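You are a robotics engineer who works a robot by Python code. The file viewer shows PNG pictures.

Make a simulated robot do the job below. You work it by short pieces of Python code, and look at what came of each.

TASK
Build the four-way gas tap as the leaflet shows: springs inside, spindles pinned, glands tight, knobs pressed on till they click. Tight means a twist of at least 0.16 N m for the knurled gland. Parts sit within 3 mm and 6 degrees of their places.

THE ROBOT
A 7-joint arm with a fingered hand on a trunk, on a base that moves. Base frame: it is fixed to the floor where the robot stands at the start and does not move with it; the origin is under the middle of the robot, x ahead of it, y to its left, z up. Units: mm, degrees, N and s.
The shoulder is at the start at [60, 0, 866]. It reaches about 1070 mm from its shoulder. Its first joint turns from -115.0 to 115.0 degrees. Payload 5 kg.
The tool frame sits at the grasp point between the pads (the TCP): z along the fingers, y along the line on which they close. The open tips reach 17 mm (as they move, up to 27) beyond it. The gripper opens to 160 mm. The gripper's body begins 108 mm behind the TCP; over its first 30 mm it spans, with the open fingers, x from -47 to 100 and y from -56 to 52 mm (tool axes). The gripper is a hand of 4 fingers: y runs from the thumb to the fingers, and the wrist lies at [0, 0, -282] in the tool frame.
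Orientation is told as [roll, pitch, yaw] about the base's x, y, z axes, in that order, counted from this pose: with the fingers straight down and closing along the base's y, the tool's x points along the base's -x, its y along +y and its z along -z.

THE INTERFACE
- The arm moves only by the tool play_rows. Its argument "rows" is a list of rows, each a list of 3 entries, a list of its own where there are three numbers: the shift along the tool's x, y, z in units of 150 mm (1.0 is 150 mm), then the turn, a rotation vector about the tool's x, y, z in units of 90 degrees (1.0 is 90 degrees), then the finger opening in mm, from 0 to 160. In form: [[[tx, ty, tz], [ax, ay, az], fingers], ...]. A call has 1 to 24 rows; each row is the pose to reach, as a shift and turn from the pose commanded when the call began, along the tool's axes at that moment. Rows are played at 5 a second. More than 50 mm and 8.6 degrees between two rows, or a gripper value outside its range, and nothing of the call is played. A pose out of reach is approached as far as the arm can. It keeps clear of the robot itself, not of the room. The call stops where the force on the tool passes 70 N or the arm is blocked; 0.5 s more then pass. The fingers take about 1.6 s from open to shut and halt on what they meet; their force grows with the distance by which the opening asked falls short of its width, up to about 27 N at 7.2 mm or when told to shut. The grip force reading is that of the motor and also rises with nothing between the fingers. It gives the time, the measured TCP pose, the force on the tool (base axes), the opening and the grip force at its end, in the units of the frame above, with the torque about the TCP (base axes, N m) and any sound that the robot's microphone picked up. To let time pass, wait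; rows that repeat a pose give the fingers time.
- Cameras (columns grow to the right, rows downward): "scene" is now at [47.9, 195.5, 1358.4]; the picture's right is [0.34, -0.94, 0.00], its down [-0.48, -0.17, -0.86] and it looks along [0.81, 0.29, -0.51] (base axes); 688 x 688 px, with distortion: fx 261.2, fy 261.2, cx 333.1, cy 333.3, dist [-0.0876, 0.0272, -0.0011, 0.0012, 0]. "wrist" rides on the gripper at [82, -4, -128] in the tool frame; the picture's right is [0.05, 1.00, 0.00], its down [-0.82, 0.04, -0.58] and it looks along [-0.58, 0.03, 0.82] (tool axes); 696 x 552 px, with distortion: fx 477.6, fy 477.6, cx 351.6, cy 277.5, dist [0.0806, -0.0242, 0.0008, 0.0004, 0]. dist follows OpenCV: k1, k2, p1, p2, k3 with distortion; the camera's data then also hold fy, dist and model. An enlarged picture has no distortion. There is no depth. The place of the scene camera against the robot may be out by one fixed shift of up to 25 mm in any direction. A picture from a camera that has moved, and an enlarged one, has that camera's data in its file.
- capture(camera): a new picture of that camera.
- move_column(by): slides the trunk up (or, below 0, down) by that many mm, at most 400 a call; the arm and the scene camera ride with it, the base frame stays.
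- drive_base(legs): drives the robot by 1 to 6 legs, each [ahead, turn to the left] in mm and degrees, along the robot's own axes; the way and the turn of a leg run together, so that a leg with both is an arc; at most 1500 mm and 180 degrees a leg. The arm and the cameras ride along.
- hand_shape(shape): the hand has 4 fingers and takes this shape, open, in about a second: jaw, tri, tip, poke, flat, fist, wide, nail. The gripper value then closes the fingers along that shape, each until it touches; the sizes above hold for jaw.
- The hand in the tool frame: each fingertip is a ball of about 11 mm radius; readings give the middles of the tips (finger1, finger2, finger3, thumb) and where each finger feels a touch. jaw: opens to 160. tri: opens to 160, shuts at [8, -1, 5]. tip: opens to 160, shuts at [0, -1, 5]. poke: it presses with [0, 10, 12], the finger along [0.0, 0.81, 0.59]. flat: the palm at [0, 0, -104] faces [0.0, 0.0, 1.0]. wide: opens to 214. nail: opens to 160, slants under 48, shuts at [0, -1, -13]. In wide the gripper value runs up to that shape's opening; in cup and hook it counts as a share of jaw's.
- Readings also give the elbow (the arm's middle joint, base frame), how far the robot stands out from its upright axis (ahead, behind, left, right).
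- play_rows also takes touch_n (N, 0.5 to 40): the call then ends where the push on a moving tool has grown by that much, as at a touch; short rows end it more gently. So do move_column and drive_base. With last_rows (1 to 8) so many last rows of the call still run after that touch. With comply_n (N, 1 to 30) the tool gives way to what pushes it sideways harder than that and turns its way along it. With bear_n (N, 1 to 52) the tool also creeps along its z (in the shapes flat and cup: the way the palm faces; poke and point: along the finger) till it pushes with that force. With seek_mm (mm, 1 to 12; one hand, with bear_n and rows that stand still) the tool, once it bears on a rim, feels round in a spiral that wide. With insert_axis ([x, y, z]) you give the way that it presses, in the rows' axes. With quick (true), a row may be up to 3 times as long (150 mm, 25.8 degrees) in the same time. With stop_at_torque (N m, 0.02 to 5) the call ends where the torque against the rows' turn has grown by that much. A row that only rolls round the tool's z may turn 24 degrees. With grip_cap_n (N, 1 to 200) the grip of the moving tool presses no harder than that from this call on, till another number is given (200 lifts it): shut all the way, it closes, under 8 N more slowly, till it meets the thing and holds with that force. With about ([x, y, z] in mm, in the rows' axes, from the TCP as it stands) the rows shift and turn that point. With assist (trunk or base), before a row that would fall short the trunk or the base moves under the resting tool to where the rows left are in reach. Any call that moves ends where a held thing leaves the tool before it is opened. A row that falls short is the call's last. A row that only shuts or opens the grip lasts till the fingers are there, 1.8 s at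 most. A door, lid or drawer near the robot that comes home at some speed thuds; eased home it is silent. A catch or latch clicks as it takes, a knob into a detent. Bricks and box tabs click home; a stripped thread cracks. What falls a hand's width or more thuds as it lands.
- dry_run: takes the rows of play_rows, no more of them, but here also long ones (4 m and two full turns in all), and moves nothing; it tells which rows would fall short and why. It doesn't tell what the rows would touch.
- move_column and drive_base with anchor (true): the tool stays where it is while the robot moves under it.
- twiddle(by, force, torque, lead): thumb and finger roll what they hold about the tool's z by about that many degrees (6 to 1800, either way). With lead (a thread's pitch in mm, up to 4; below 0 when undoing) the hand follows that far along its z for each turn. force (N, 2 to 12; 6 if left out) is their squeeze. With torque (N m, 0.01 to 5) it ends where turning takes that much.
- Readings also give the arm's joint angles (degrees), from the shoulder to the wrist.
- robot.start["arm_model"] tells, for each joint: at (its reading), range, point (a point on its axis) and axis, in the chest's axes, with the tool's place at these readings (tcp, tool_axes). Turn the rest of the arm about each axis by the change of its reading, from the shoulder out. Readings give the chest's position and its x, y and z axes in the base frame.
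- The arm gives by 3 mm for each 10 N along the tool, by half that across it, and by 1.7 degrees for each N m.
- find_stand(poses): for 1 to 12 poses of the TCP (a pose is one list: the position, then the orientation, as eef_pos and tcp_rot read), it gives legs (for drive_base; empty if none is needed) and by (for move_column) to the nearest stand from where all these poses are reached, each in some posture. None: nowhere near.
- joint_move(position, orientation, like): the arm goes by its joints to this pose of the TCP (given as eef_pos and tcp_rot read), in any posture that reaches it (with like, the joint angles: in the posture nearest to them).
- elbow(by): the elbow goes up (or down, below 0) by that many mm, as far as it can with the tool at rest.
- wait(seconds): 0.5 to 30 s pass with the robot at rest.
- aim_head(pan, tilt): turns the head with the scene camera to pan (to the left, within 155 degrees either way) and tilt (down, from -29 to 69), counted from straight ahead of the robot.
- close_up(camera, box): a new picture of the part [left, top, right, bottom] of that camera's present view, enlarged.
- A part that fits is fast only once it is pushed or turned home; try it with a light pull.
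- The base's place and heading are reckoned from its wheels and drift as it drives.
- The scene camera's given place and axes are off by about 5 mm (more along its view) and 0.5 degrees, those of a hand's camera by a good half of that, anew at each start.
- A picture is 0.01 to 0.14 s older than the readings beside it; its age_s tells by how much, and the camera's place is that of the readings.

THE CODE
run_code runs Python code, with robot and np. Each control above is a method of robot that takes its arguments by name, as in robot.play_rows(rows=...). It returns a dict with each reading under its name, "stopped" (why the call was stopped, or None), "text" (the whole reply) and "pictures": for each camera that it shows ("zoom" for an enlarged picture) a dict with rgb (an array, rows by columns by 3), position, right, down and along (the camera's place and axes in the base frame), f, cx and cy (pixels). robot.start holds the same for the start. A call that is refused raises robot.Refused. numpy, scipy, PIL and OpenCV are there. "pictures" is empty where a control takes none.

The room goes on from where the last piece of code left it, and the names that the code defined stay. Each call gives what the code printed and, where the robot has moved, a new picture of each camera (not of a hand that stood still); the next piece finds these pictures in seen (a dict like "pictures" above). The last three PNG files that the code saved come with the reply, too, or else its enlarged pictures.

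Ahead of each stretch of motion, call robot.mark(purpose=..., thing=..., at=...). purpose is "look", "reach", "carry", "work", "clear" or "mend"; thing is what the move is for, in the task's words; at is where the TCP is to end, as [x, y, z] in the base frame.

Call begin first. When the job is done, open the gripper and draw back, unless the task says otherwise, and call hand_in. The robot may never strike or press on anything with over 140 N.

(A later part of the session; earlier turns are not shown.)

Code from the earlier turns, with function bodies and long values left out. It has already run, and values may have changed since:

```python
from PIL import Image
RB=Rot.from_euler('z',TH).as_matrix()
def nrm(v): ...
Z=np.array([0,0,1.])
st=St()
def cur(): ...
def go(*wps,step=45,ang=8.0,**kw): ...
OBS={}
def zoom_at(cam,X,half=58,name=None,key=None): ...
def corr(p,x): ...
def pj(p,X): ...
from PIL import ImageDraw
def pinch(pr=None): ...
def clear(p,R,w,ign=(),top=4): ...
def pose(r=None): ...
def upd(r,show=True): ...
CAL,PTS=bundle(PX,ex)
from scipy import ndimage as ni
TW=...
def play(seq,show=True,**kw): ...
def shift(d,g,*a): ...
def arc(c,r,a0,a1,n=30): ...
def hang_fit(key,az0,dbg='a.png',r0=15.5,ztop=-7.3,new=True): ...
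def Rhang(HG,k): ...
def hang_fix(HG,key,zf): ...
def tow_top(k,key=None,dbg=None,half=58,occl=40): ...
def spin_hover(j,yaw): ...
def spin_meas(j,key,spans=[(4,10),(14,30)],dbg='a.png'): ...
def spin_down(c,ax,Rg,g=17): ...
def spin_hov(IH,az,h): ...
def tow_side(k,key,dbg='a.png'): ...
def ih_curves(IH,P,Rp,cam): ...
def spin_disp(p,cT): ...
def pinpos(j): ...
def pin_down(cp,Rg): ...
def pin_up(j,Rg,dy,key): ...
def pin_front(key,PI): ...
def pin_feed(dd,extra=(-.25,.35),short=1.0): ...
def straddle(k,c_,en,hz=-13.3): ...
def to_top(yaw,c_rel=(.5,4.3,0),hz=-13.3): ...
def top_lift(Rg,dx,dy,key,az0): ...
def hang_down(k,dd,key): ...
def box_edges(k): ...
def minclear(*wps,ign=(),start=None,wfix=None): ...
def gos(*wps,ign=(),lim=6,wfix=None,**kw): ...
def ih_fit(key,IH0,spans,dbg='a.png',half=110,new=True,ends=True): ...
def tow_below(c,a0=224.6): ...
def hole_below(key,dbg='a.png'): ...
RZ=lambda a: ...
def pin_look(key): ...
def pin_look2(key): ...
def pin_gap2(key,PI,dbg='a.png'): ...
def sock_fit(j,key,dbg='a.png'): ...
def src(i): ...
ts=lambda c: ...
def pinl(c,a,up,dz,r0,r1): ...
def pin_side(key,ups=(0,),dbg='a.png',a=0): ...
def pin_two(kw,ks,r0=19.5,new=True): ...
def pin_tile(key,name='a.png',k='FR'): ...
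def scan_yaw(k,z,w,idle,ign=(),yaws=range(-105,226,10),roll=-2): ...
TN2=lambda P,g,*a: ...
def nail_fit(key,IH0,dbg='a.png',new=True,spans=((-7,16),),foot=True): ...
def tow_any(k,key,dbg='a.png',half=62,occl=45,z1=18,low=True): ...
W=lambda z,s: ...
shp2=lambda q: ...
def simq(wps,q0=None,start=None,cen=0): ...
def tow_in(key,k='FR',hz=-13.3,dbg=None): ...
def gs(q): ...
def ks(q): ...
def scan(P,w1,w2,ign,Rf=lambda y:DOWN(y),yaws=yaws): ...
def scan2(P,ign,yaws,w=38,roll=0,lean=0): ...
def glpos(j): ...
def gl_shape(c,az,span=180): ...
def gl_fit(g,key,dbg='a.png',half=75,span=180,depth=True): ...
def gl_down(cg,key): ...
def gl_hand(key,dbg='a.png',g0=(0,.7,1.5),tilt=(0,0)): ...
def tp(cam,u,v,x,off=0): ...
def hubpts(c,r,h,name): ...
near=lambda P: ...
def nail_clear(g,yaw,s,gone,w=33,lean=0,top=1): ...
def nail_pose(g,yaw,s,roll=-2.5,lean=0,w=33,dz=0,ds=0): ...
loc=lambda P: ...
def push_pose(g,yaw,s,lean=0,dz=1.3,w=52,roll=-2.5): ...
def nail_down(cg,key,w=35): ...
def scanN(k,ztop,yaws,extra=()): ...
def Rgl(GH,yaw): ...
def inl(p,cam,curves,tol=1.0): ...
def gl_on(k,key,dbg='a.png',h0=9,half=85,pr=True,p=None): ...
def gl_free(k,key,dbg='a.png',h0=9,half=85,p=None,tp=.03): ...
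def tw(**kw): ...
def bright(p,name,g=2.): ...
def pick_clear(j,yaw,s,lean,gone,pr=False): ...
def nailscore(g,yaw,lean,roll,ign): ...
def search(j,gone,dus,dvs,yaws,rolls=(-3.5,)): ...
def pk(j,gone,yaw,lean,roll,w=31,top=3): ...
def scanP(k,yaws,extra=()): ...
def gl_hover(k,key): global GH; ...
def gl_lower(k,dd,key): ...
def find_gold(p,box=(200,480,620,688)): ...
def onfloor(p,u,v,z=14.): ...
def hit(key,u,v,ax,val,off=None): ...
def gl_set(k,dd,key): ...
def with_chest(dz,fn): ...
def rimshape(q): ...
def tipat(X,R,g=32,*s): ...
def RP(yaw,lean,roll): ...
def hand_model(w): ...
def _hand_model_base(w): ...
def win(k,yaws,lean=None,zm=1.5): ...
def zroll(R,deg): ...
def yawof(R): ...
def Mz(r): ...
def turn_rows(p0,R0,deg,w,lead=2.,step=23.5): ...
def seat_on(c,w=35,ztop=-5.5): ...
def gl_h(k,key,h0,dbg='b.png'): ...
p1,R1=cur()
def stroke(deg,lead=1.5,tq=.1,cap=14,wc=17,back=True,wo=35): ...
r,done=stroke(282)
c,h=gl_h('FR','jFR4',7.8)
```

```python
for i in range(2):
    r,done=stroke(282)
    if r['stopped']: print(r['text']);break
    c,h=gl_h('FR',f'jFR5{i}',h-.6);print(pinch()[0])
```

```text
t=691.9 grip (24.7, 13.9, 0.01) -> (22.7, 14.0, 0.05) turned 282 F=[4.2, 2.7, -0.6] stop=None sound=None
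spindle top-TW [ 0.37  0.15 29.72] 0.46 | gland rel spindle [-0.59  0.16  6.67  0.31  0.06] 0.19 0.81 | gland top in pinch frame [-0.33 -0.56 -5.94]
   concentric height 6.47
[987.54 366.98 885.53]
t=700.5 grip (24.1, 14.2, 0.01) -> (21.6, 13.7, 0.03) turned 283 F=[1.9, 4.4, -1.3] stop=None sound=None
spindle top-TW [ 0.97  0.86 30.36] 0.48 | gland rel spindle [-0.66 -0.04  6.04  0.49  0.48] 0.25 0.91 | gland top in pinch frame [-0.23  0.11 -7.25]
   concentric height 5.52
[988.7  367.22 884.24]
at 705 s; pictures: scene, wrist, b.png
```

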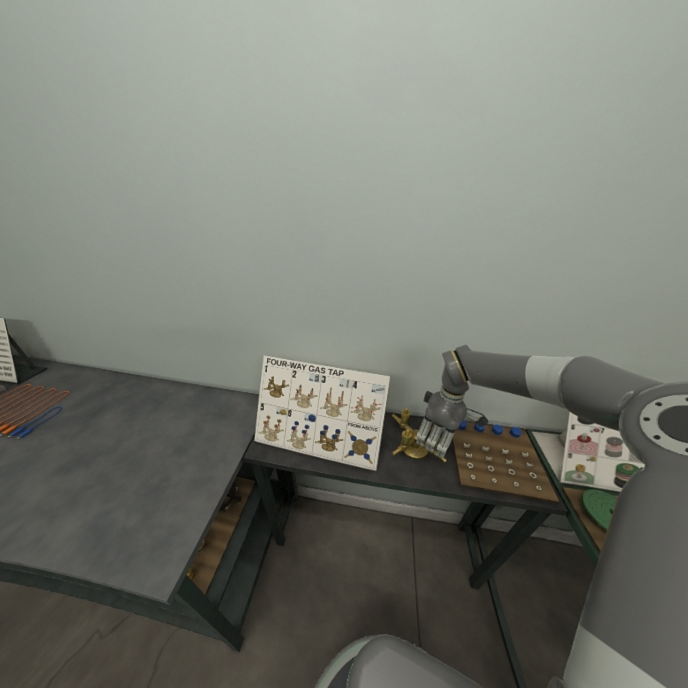

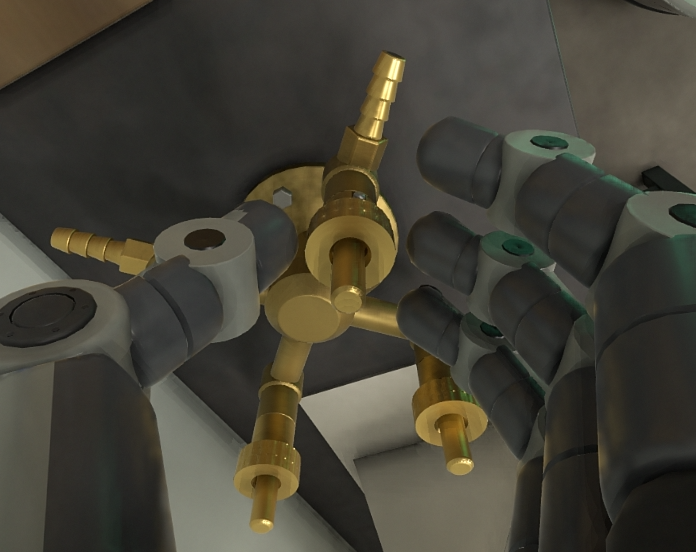

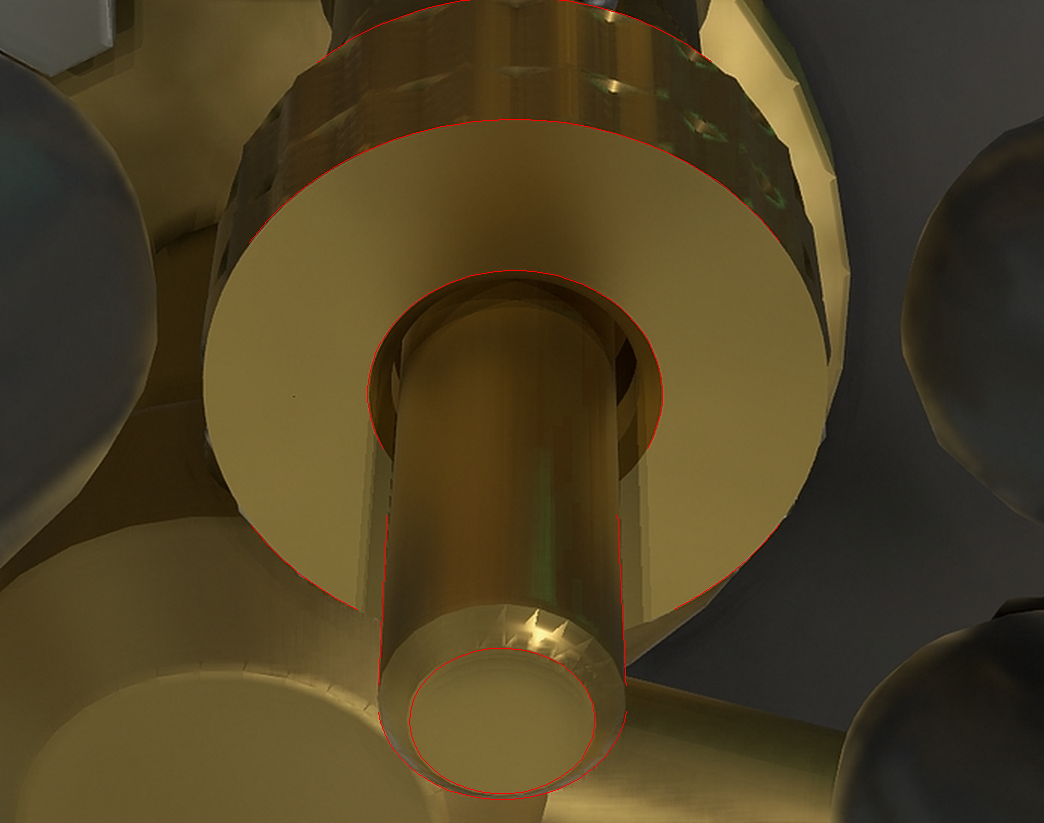

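```python
def stroke(deg,lead=1.25,tq=.1,cap=14,wc=17,back=True,wo=35,step=23.5,dz=0):
    p0,R0=cur()
    r=play([(p0,R0,wc)],grip_cap_n=cap,show=False);g0=(r['grip_width'],r['finger_force'],Mz(r))
    r=play(turn_rows(p0,R0,deg,wc,lead,step),stop_at_torque=tq,show=False)
    done=(yawof(R0)-yawof(pose()[1])+20)%360-20
    print(f"t={r['clock']:.1f} grip {g0} -> {r['grip_width'],r['finger_force'],Mz(r)} turned {done:.0f} F={r['force']} stop={r['stopped']} sound={r.get('sound')}")
    if r['stopped']: st.cmd=(p0+R0[:,2]*lead*done/360,zroll(R0,done));return r,done
    if back:
        p1,R1=cur();r=play([(p1,R1,wo)]+turn_rows(p1,R1,-deg,wo,lead=0),grip_cap_n=25,show=False)
    return r,done
r,done=stroke(282,step=12,back=False);print(r['text'])
c,h=gl_h('FR','jFR6',5)
```

```text
t=711.7 grip (23.6, 14.1, 0.0) -> (22.7, 14.0, 0.04) turned 283 F=[3.9, 3.2, 0.1] stop=None sound=None
clock: 711.7
eef_pos: [829.6, 653.7, 889.0]
tcp_rot: [-0.2, 0.2, 155.3]
force: [3.9, 3.2, 0.1]
moment: [-0.01, 0.02, 0.04]
grip_width: 22.7
finger_force: 14.0
shape: jaw
fingertips: [[30.3, 15.3, 3.5], [0.6, 22.6, 7.4], [-29.9, 15.3, 4.5], [0.2, -23.1, 3.1]]
touch: [-, [-0.1, 15.1, 7.7], -, [1.0, -13.8, 2.6]]
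joint angles: [-9.3, 31.4, -3.5, 96.6, -14.0, 60.6, 112.2]
elbow: [503.8, 572.8, 1381.4]
joints allow a turn about the tool's z of: [160.0, -310.0]
trunk travel left (down, up): [-680.0, 310.0]
robot x, y, heading: [220.7, 492.1, 8.8]
stands out: [724.0, 302.0, 345.0, 345.0]
chest position: [219.4, 492.4, 1071.4]
chest axes: [[0.9882, 0.1532, -0.0003], [-0.1532, 0.9882, -0.0002], [0.0003, 0.0003, 1.0]]
head pan, tilt: [19.8, 30.9]
spindle top-TW [ 1.13 -0.15 28.83] 0.5 | gland rel spindle [-0.49 -0.44  5.89  0.14  0.22] 0.06 0.82 | gland top in pinch frame [ 0.01  1.48 -6.37]
   concentric height 6.05
at 712 s; pictures: scene, wrist, b.png
```

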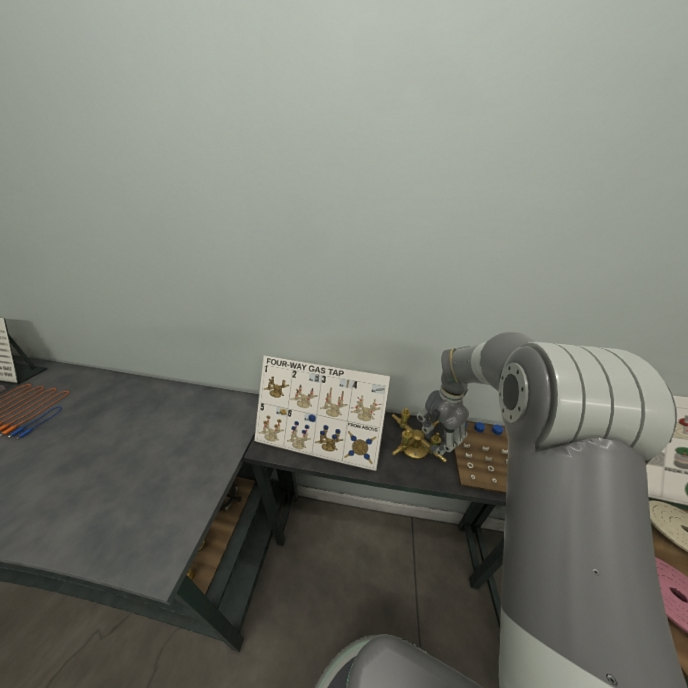

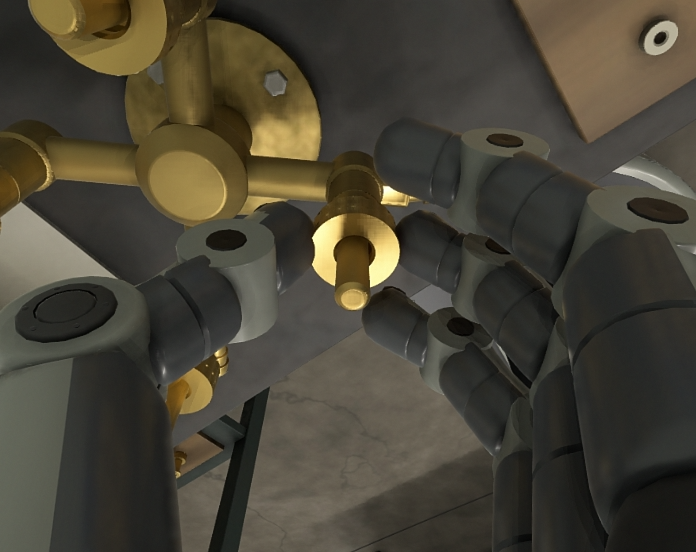

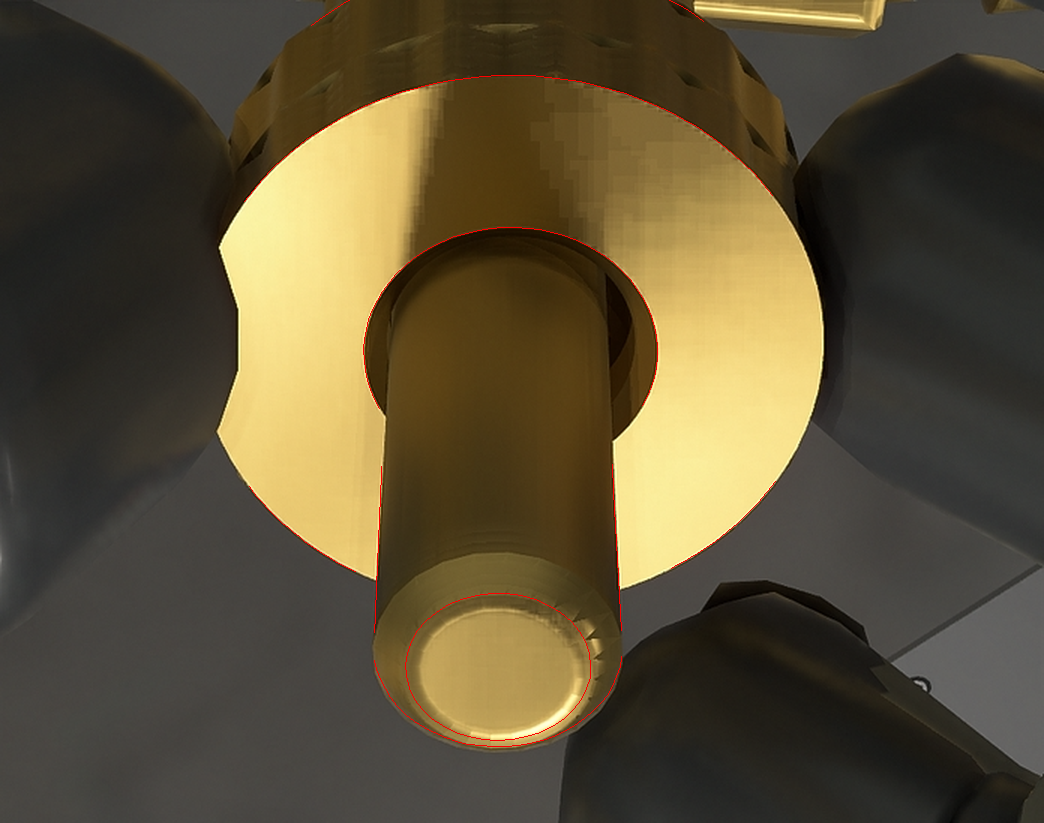

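```python
def more(deg,tq,step,w=17,lead=1.25,**kw):
    p0,R0=cur();r=play(turn_rows(p0,R0,deg,w,lead,step),stop_at_torque=tq,show=False,**kw)
    done=(yawof(R0)-yawof(pose()[1])+20)%360-20
    print(f"t={r['clock']:.1f} w,gf,M {r['grip_width'],r['finger_force'],r['moment']} turned {done:.1f} F={r['force']} stop={r['stopped']} sound={r.get('sound')} touch={r.get('touch')}")
    if r['stopped']: st.cmd=(p0+R0[:,2]*lead*done/360,zroll(R0,done))
    return r,done
st.idle=95;p0,R0=cur();print(min(clear(p0,zroll(R0,a_),24,('SFR','towFR','pinFR','GFR'),1)[0] for a_ in range(0,101,5)))
r,done=more(100,.1,12);print(r['joint angles'],r['text'].split('\n')[11])
```

```text
(7.2, 'GFL', 'f3')
t=714.1 w,gf,M (22.2, 14.1, [-0.02, 0.01, 0.03]) turned 100.3 F=[-1.7, -3.3, 0.4] stop=None sound=None touch=[None, [-0.9, 14.8, 6.3], None, [-3.1, -13.1, 4.0]]
[-50.0, 50.1, -64.3, 96.6, 26.7, 78.3, 172.9] elbow: [470.8, 744.3, 1304.2]
at 714 s; pictures: scene, wrist
```

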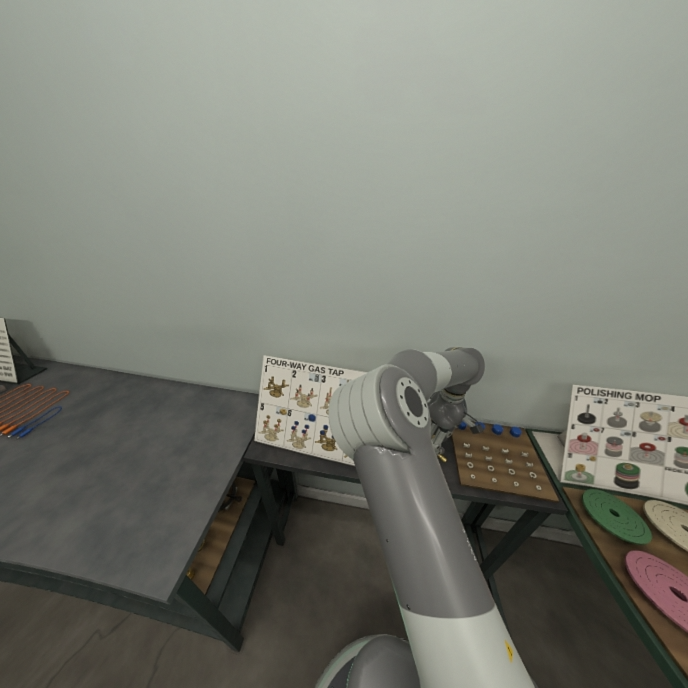

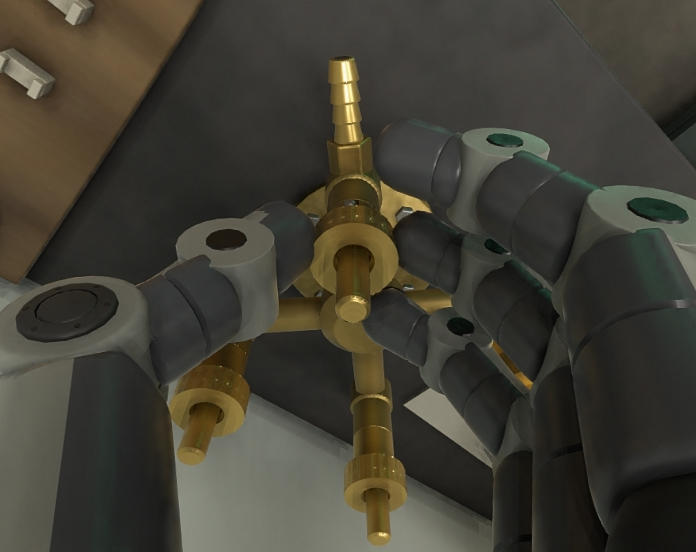

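```python
c,h=gl_h('FR','jFR7',5)
p1,R1=cur();r=play([(p1,R1,35)]+turn_rows(p1,R1,-329,35,lead=0),grip_cap_n=25);print(r['joint angles'],r['elbow'],yawof(pose()[1]))
c,h=gl_h('FR','jFR8',4.5)
```

```text
spindle top-TW [ 0.89  0.54 30.23] 0.48 | gland rel spindle [-1.05 -0.43  5.58  0.52  0.27] 0.25 0.89 | gland top in pinch frame [-2.99  1.42 -6.82]
   concentric height 3.95
t=718.4 pinch=[987.53 367.14 882.75] z=[ 0.   -0.02 -1.  ] x=[-0.99 -0.13 -0.  ] err=[-0.25 -0.5  -1.11] F=[-0.22 -0.03 -0.1 ] w=34.8 gf=0.0
[5.0, 32.0, 15.3, 96.8, -26.6, 61.4, -108.6] [514.3, 530.0, 1378.3] -172.76217546279298
spindle top-TW [ 0.65  1.06 30.08] 0.48 | gland rel spindle [-0.49 -0.07  4.83  0.51 -0.13] 0.23 0.86 | gland top in pinch frame [-1.    0.31 -7.27]
   concentric height 4.06
at 718 s; pictures: scene, wrist, b.png
```

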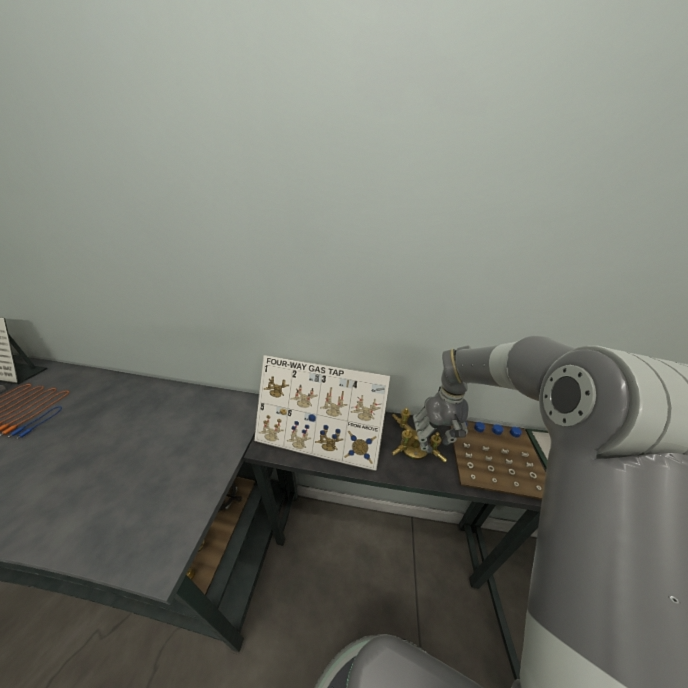

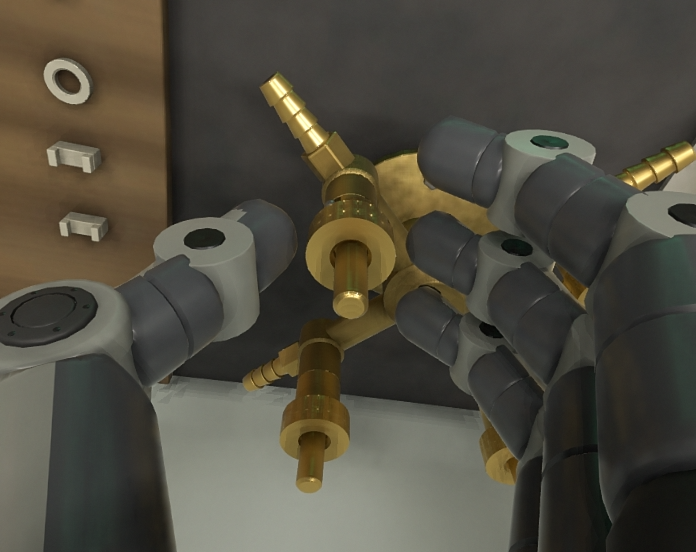

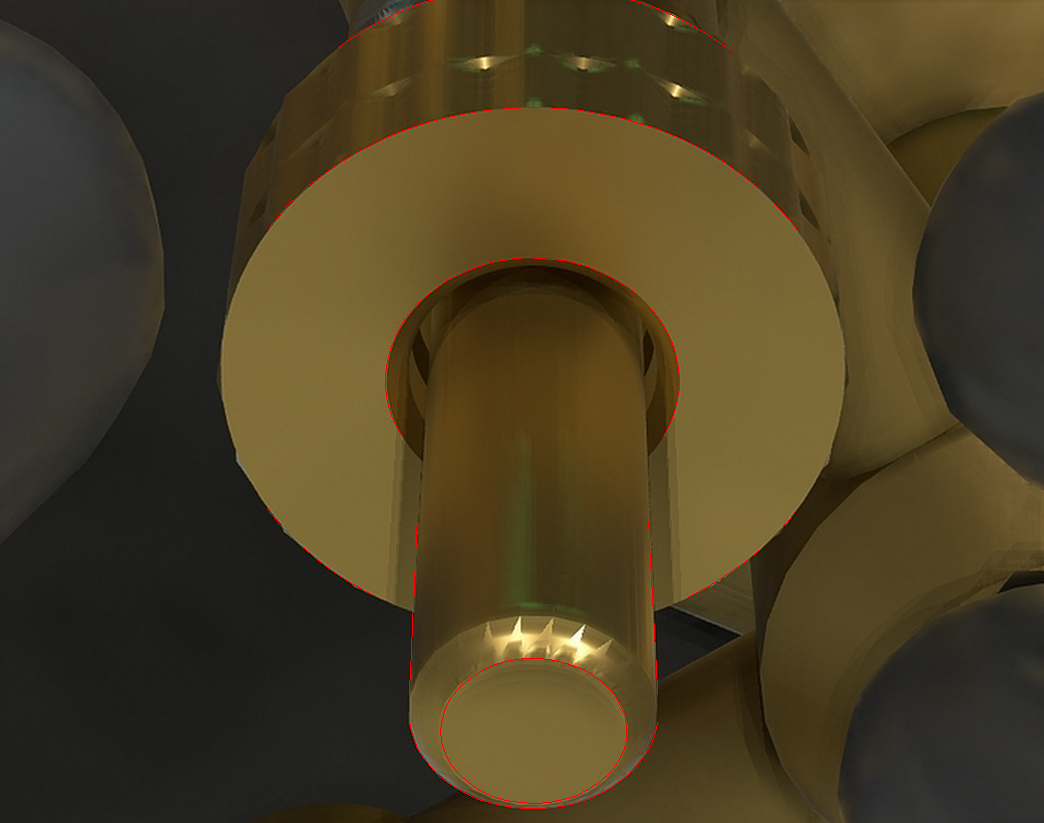

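```python
def sweepclear(k,deg,p0=None,R0=None):
    if p0 is None: p0,R0=cur()
    o=[]
    for idle,w in((95,23),(125,35)):
        st.idle=idle;o.append(min(clear(p0,zroll(R0,a_),w,('S'+k,'tow'+k,'pin'+k,'G'+k),1)[0] for a_ in np.arange(0,deg+1,4)))
    return o
print(sweepclear('FR',235))
r,done=stroke(235,step=12,lead=.6,back=False);print(r['joint angles'],r['moment'])
c,h=gl_h('FR','jFR9',4.5)
```

```text
[(7.4, 'GFL', 'f1'), (3.3, 'GFL', 'f1')]
t=724.2 grip (23.9, 14.3, 0.01) -> (19.4, 10.1, 0.13) turned 235 F=[-1.1, 1.6, -0.4] stop=stopped in row 20: the torque grew by the amount asked; the commanded pose is now the measured one sound=None
[-36.2, 37.5, -40.0, 96.7, 10.3, 66.1, 96.8] [-0.03, 0.04, 0.13]
spindle top-TW [ 1.13  1.67 29.78] 0.26 | gland rel spindle [-0.61 -0.26  5.15 -0.35  0.41] 0.24 0.88 | gland top in pinch frame [ 3.38  2.03 -7.41]
   concentric height 5.56
at 724 s; pictures: scene, wrist, b.png
```

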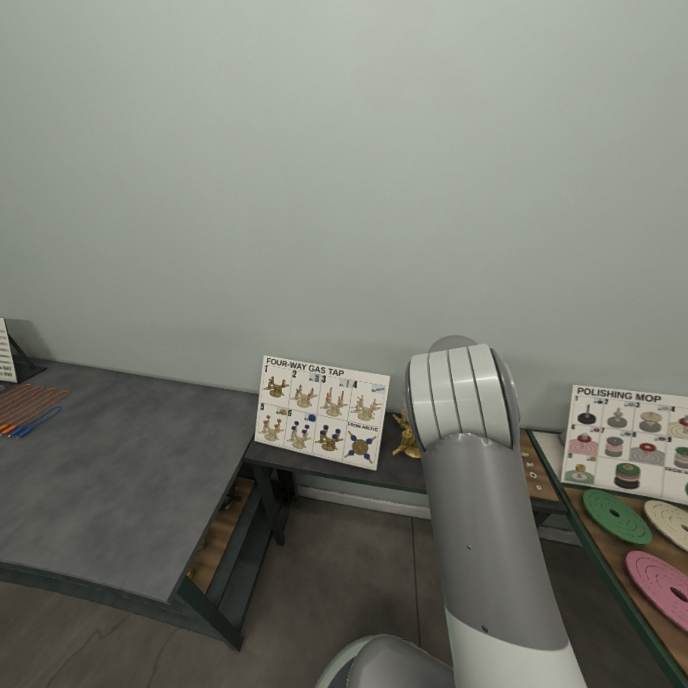

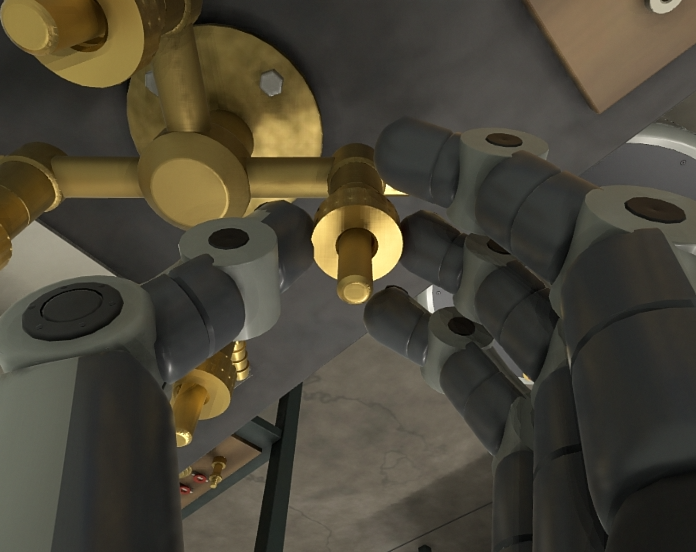

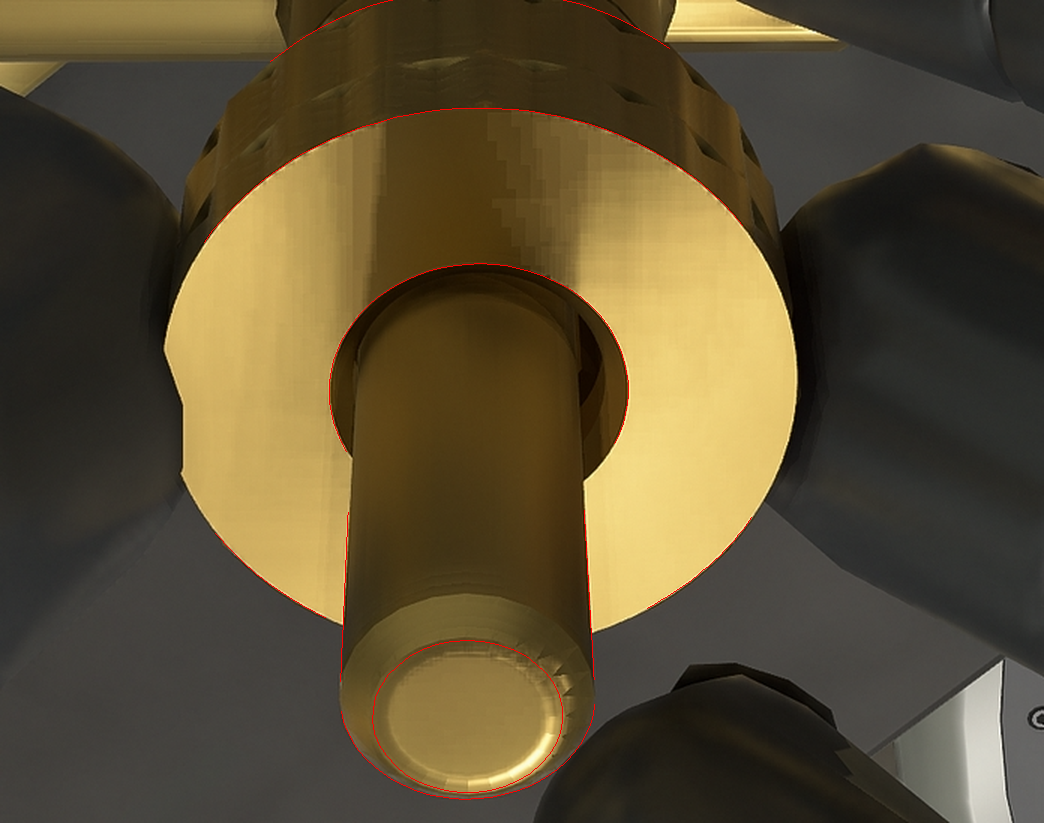

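```python
def Mmean(n=3):
    v=[]
    for i in range(n):
        r=robot.capture(camera='wrist')
        if 'moment' in r: v.append(r['moment'][2])
    return v
p1,R1=cur();r=play([(p1,R1,34)],grip_cap_n=200);print(r['moment'])
c,h=gl_h('FR','jFR10',4.5)
P,Rp=pinch();d=c-(P+Rp@np.array([0,0,-6.]));print(d)
if np.linalg.norm(d)>1: r=go(shift(d,34,3))
c,h=gl_h('FR','jFR11',4.5)
p0,R0=cur();r=play([(p0,R0,10)]);print(r['moment'],r['fingertips'])
for i in range(5):
    r,done=more(6,.2,3,w=10,lead=0)
    if r['moment'][2]>.2 or r['stopped']: break
```

```text
t=725.4 pinch=[988.32 369.65 883.31] z=[ 0.01  0.02 -1.  ] x=[ 0.67 -0.74 -0.  ] err=[ 0.12  0.84 -0.15] F=[ 0.16  0.16 -0.9 ] w=34.7 gf=0.0
   | mean force: [-0.19, 0.54, 0.02]
[0.01, -0.01, -0.01]
spindle top-TW [ 0.85  0.44 29.3 ] 0.5 | gland rel spindle [-0.49 -0.44  5.72  0.31  0.03] 0.21 0.82 | gland top in pinch frame [ 2.4   1.58 -6.84]
   concentric height 5.79
[ 0.41 -2.86  0.81]
t=725.9 pinch=[989.78 367.03 883.68] z=[ 0.02  0.02 -1.  ] x=[ 0.67 -0.74 -0.  ] err=[ 1.16  1.06 -0.6 ] F=[-0.34 -0.73 -0.5 ] w=34.8 gf=0.1
spindle top-TW [ 1.72  0.77 29.03] 0.48 | gland rel spindle [-0.52 -0.37  5.62  0.02  0.2 ] 0.21 0.83 | gland top in pinch frame [-0.25  0.02 -6.07]
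   concentric height 5.78
t=727.0 pinch=[991.33 369.2  882.98] z=[ 0.01  0.02 -1.  ] x=[ 0.67 -0.74 -0.  ] err=[ 2.71  3.24 -1.29] F=[6.63 4.58 0.  ] w=21.1 gf=26.9
   | mean force: [1.78, 2.37, 0.11]
   | touch: [-, [0.6, 17.9, 7.2], -, [0.2, -11.1, 2.7]]
[-0.12, 0.03, 0.01] [[29.7, 9.0, 1.9], [0.1, 24.9, 6.8], [-30.2, 9.6, 2.0], [-0.4, -21.2, 2.4]]
t=727.9 w,gf,M (20.5, 27.2, [-0.07, 0.04, 0.09]) turned 5.7 F=[3.7, 5.9, 0.4] stop=None sound=None touch=[None, [0.9, 16.8, 6.3], None, [1.2, -11.3, 3.2]]
t=728.7 w,gf,M (20.0, 27.1, [-0.04, 0.03, 0.14]) turned 5.7 F=[3.9, 8.0, -0.4] stop=None sound=None touch=[None, [0.2, 17.1, 8.0], None, [0.6, -11.8, 3.5]]
t=729.5 w,gf,M (20.0, 26.5, [0.01, 0.02, 0.18]) turned 5.7 F=[5.1, 6.5, 0.5] stop=None sound=None touch=[None, [-0.4, 16.9, 7.5], None, [-0.1, -12.0, 2.8]]
t=730.1 w,gf,M (19.7, 26.6, [-0.02, 0.04, 0.12]) turned 5.5 F=[3.8, 8.2, 0.3] stop=None sound=None touch=[None, [2.1, 16.8, 5.3], None, [1.5, -12.1, 3.0]]
t=730.8 w,gf,M (19.4, 27.1, [0.0, 0.03, 0.17]) turned 5.6 F=[2.3, 8.7, -0.7] stop=None sound=None touch=[None, [1.0, 17.2, 6.3], None, [2.0, -11.7, 3.3]]
at 731 s; pictures: scene, wrist, b.png
```

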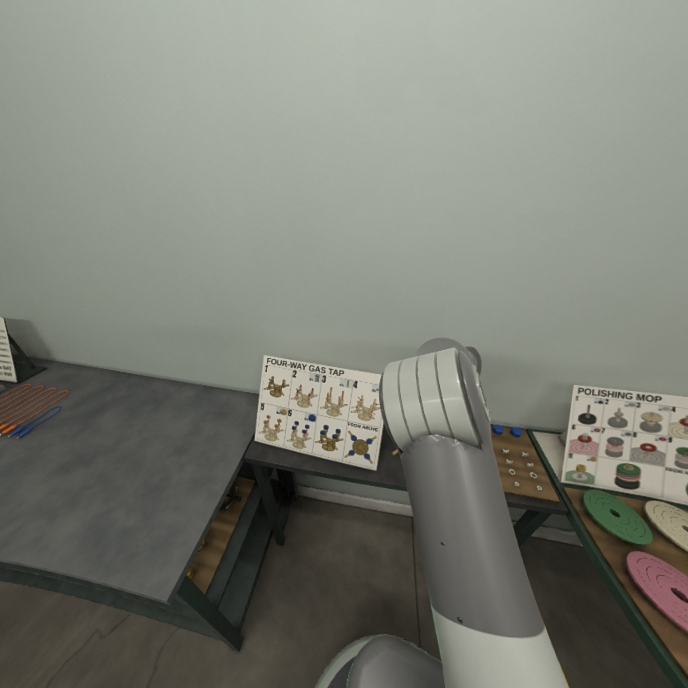

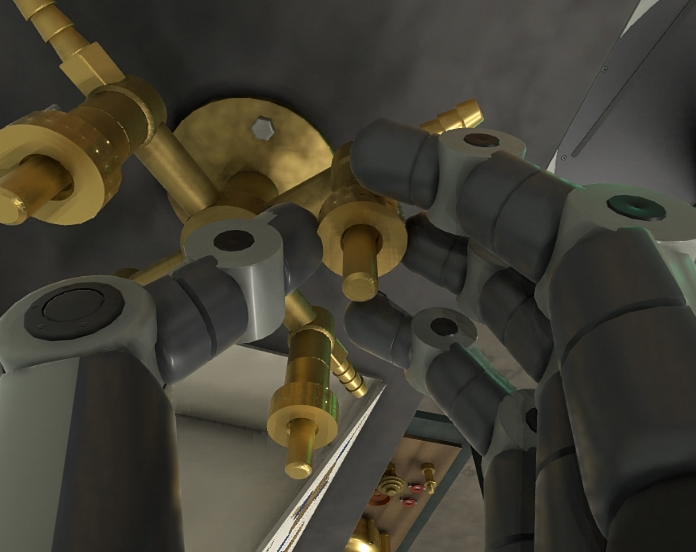

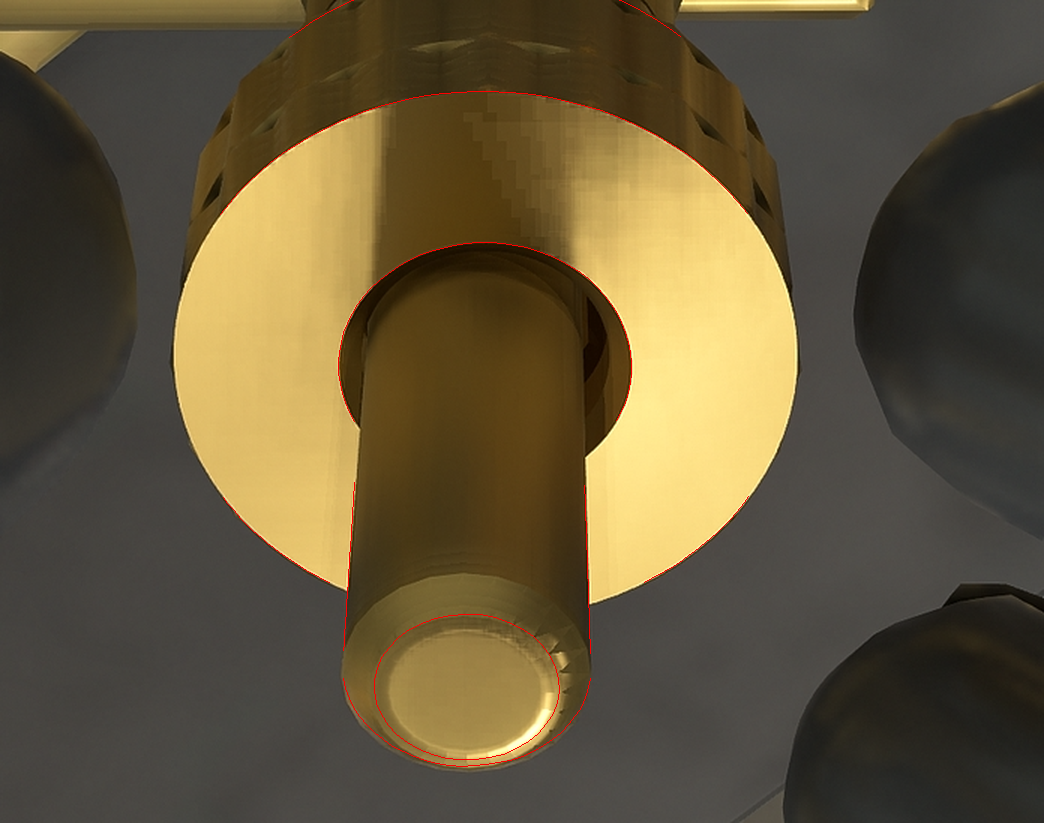

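```python
def Mavg(n=4,t=.5):
    c_=st.cmd;v=[];F=[]
    for i in range(n):
        r=robot.wait(seconds=t);v.append(r['moment']);F.append(r['mean force'] if 'mean force' in r else r['force'])
    upd(r,False);st.cmd=c_;print('M',np.array(v)[:,2],'mean',np.mean(v,0),'F',np.mean(F,0));return np.mean(v,0)[2]
def unwrap(key,c,span=70):
    p=OBS[key];cam=corr(p,CAL);vd=nrm(c-cam['position']);az=np.degrees(np.arctan2(-vd[1],-vd[0]))
    A=np.arange(az-span,az+span,.2);Zs=np.arange(0,-12.5,-.08)
    X=np.array([arc(c+Z*z,14.35,A[0],A[-1],len(A)) for z in Zs]).reshape(-1,3);uv=pj(cam,X)
    im=np.stack([ni.map_coordinates(p['rgb'][...,i].astype(float),[uv[:,1],uv[:,0]],order=1) for i in range(3)],1).reshape(len(Zs),len(A),3)
    im=np.clip(im*110/max(im[im.sum(2)>0].mean(),1),0,255).astype(np.uint8);I=Image.fromarray(im);d=ImageDraw.Draw(I)
    for a_ in range(int(np.ceil(A[0]/10))*10,int(A[-1]),10): x=(a_-A[0])/.2;d.line([x,0,x,8],fill=(255,0,0));d.text((x+2,0),str(a_%360),fill=(255,255,255))
    return np.array(I)
def gl_c(k,key,h0=5):
    return gl_free(k,key,h0=h0,half=95,dbg=None)[0]
Mavg(4)
c2=gl_c('FR','jFR12');c1=gl_free('FR','x',h0=5,p=OBS['jFR11'],dbg=None)[0];c0=gl_free('FR','x',h0=5,p=OBS['jFR9'],dbg=None)[0]
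Image.fromarray(np.vstack([unwrap('jFR9',c0),unwrap('jFR11',c1),unwrap('jFR12',c2)])).resize((1400,942),Image.LANCZOS).save('a.png')
```

```text
M [0.15 0.17 0.19 0.17] mean [-0.01  0.04  0.17] F [ 3.1   9.83 -0.02]
spindle top-TW [ 0.89  0.29 29.53] 0.49 | gland rel spindle [-0.48 -0.89  5.96 -0.16  0.62] 0.24 0.91 | gland top in pinch frame [ 4.42  3.42 -6.81]
spindle top-TW [ 1.72  0.77 29.03] 0.48 | gland rel spindle [-0.53 -0.36  5.61  0.03  0.19] 0.2 0.83 | gland top in pinch frame [-0.26  0.02 -6.06]
spindle top-TW [ 1.13  1.67 29.78] 0.26 | gland rel spindle [-0.6  -0.26  5.15 -0.35  0.41] 0.24 0.88 | gland top in pinch frame [ 3.38  2.03 -7.41]
at 733 s; pictures: scene, wrist, a.png
```

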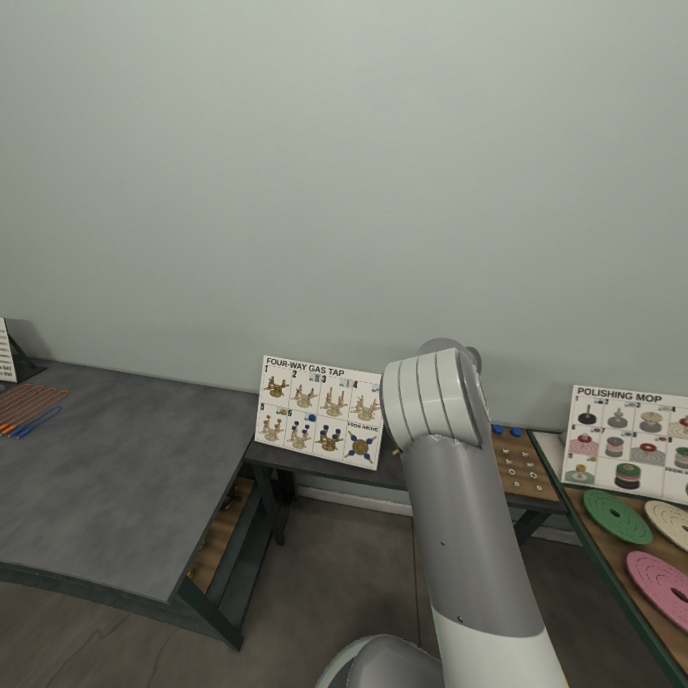

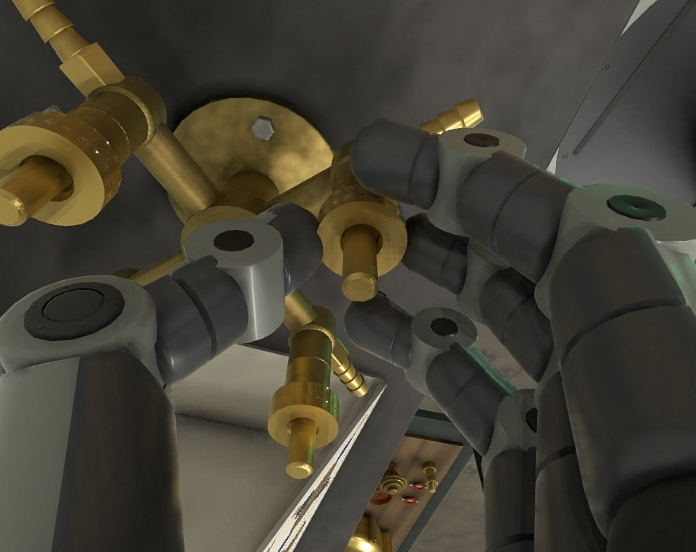

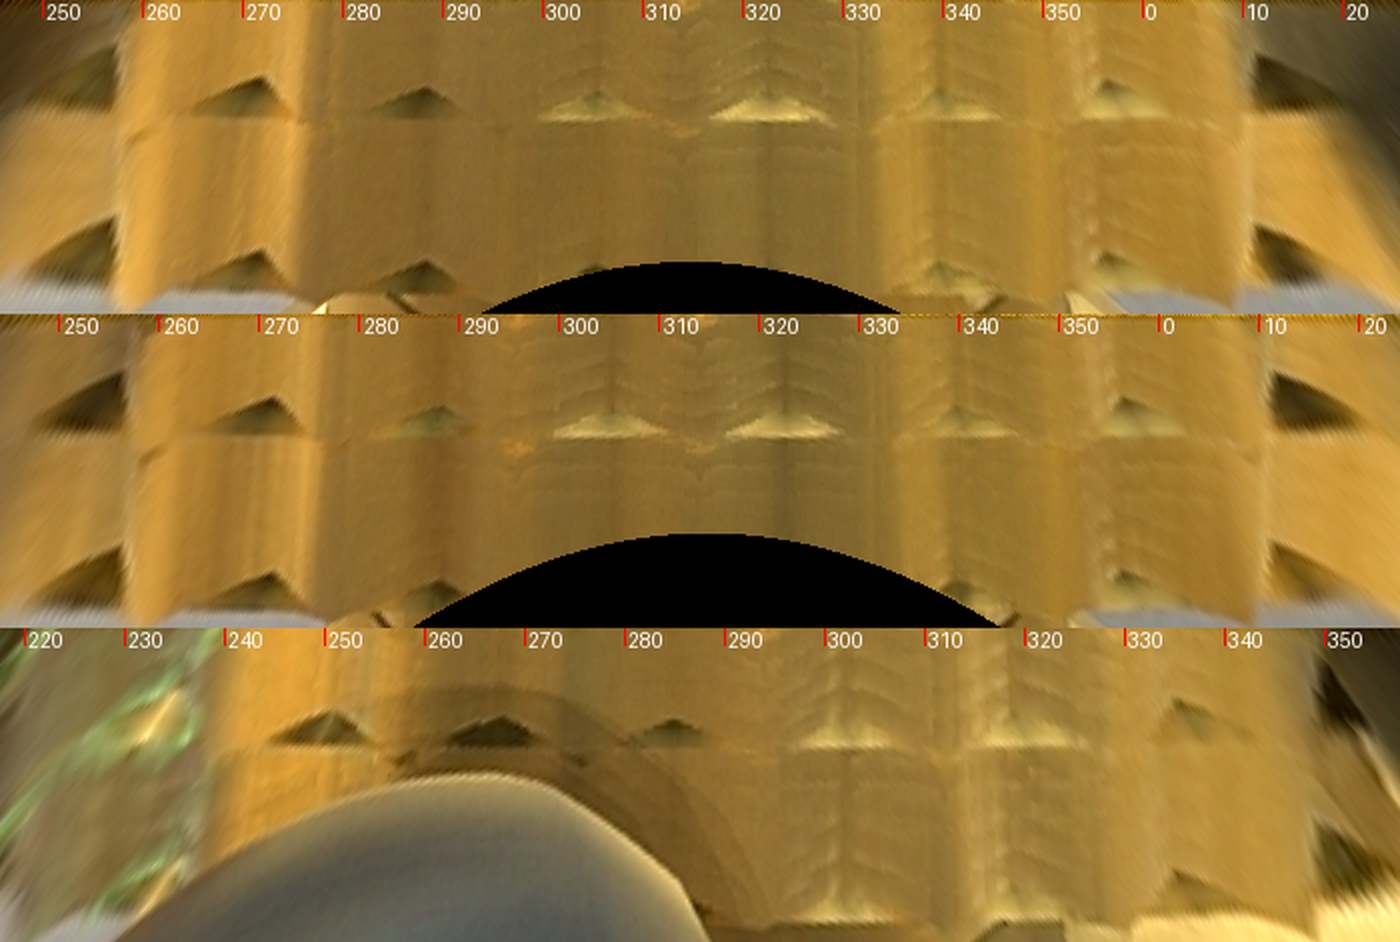

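```python
def Mg(k,c,n=4):
    c_=st.cmd;v=[];F=[]
    for i in range(n):
        r=robot.wait(seconds=.5);v.append(r['moment']);F.append(r['force'])
    upd(r,False);st.cmd=c_;Fb=RB.T@np.mean(F,0);rr=(c-pose()[0])/1000;m=np.mean(v,0)[2]-(rr[0]*Fb[1]-rr[1]*Fb[0])
    print('Mz',np.array(v)[:,2],'about gland',round(m,3),'F tool',pose()[1].T@Fb);return m
p0,R0=cur()
r=play([(p0+R0@np.array([1,.6,0])*i,zroll(R0,3.5*i),10) for i in(1,2)],stop_at_torque=.12);print(yawof(pose()[1]),r['moment'])
c3=gl_c('FR','jFR13');Mg('FR',c3,3)
Image.fromarray(np.vstack([unwrap('jFR12',c2),unwrap('jFR13',c3)])).resize((1400,628),Image.LANCZOS).save('a.png')
```

```text
t=733.5 pinch=[991.11 370.35 883.22] z=[ 0.02  0.01 -1.  ] x=[ 0.1  -0.99 -0.01] err=[ 3.07  6.98 -1.05] F=[ 7.2  10.91 -0.5 ] w=19.2 gf=26.9
   | touch: [-, [1.4, 17.5, 5.5], -, [1.4, -11.8, 3.4]]
-84.13572695404308 [0.07, 0.04, 0.05]
spindle top-TW [ 0.57 -0.01 29.43] 0.48 | gland rel spindle [-0.73 -0.3   5.14  0.02  0.5 ] 0.23 0.89 | gland top in pinch frame [ 3.59  3.23 -6.55]
Mz [0.05 0.11 0.07] about gland 0.07 F tool [-9.65 -8.88 -0.04]
at 735 s; pictures: scene, wrist, a.png
```

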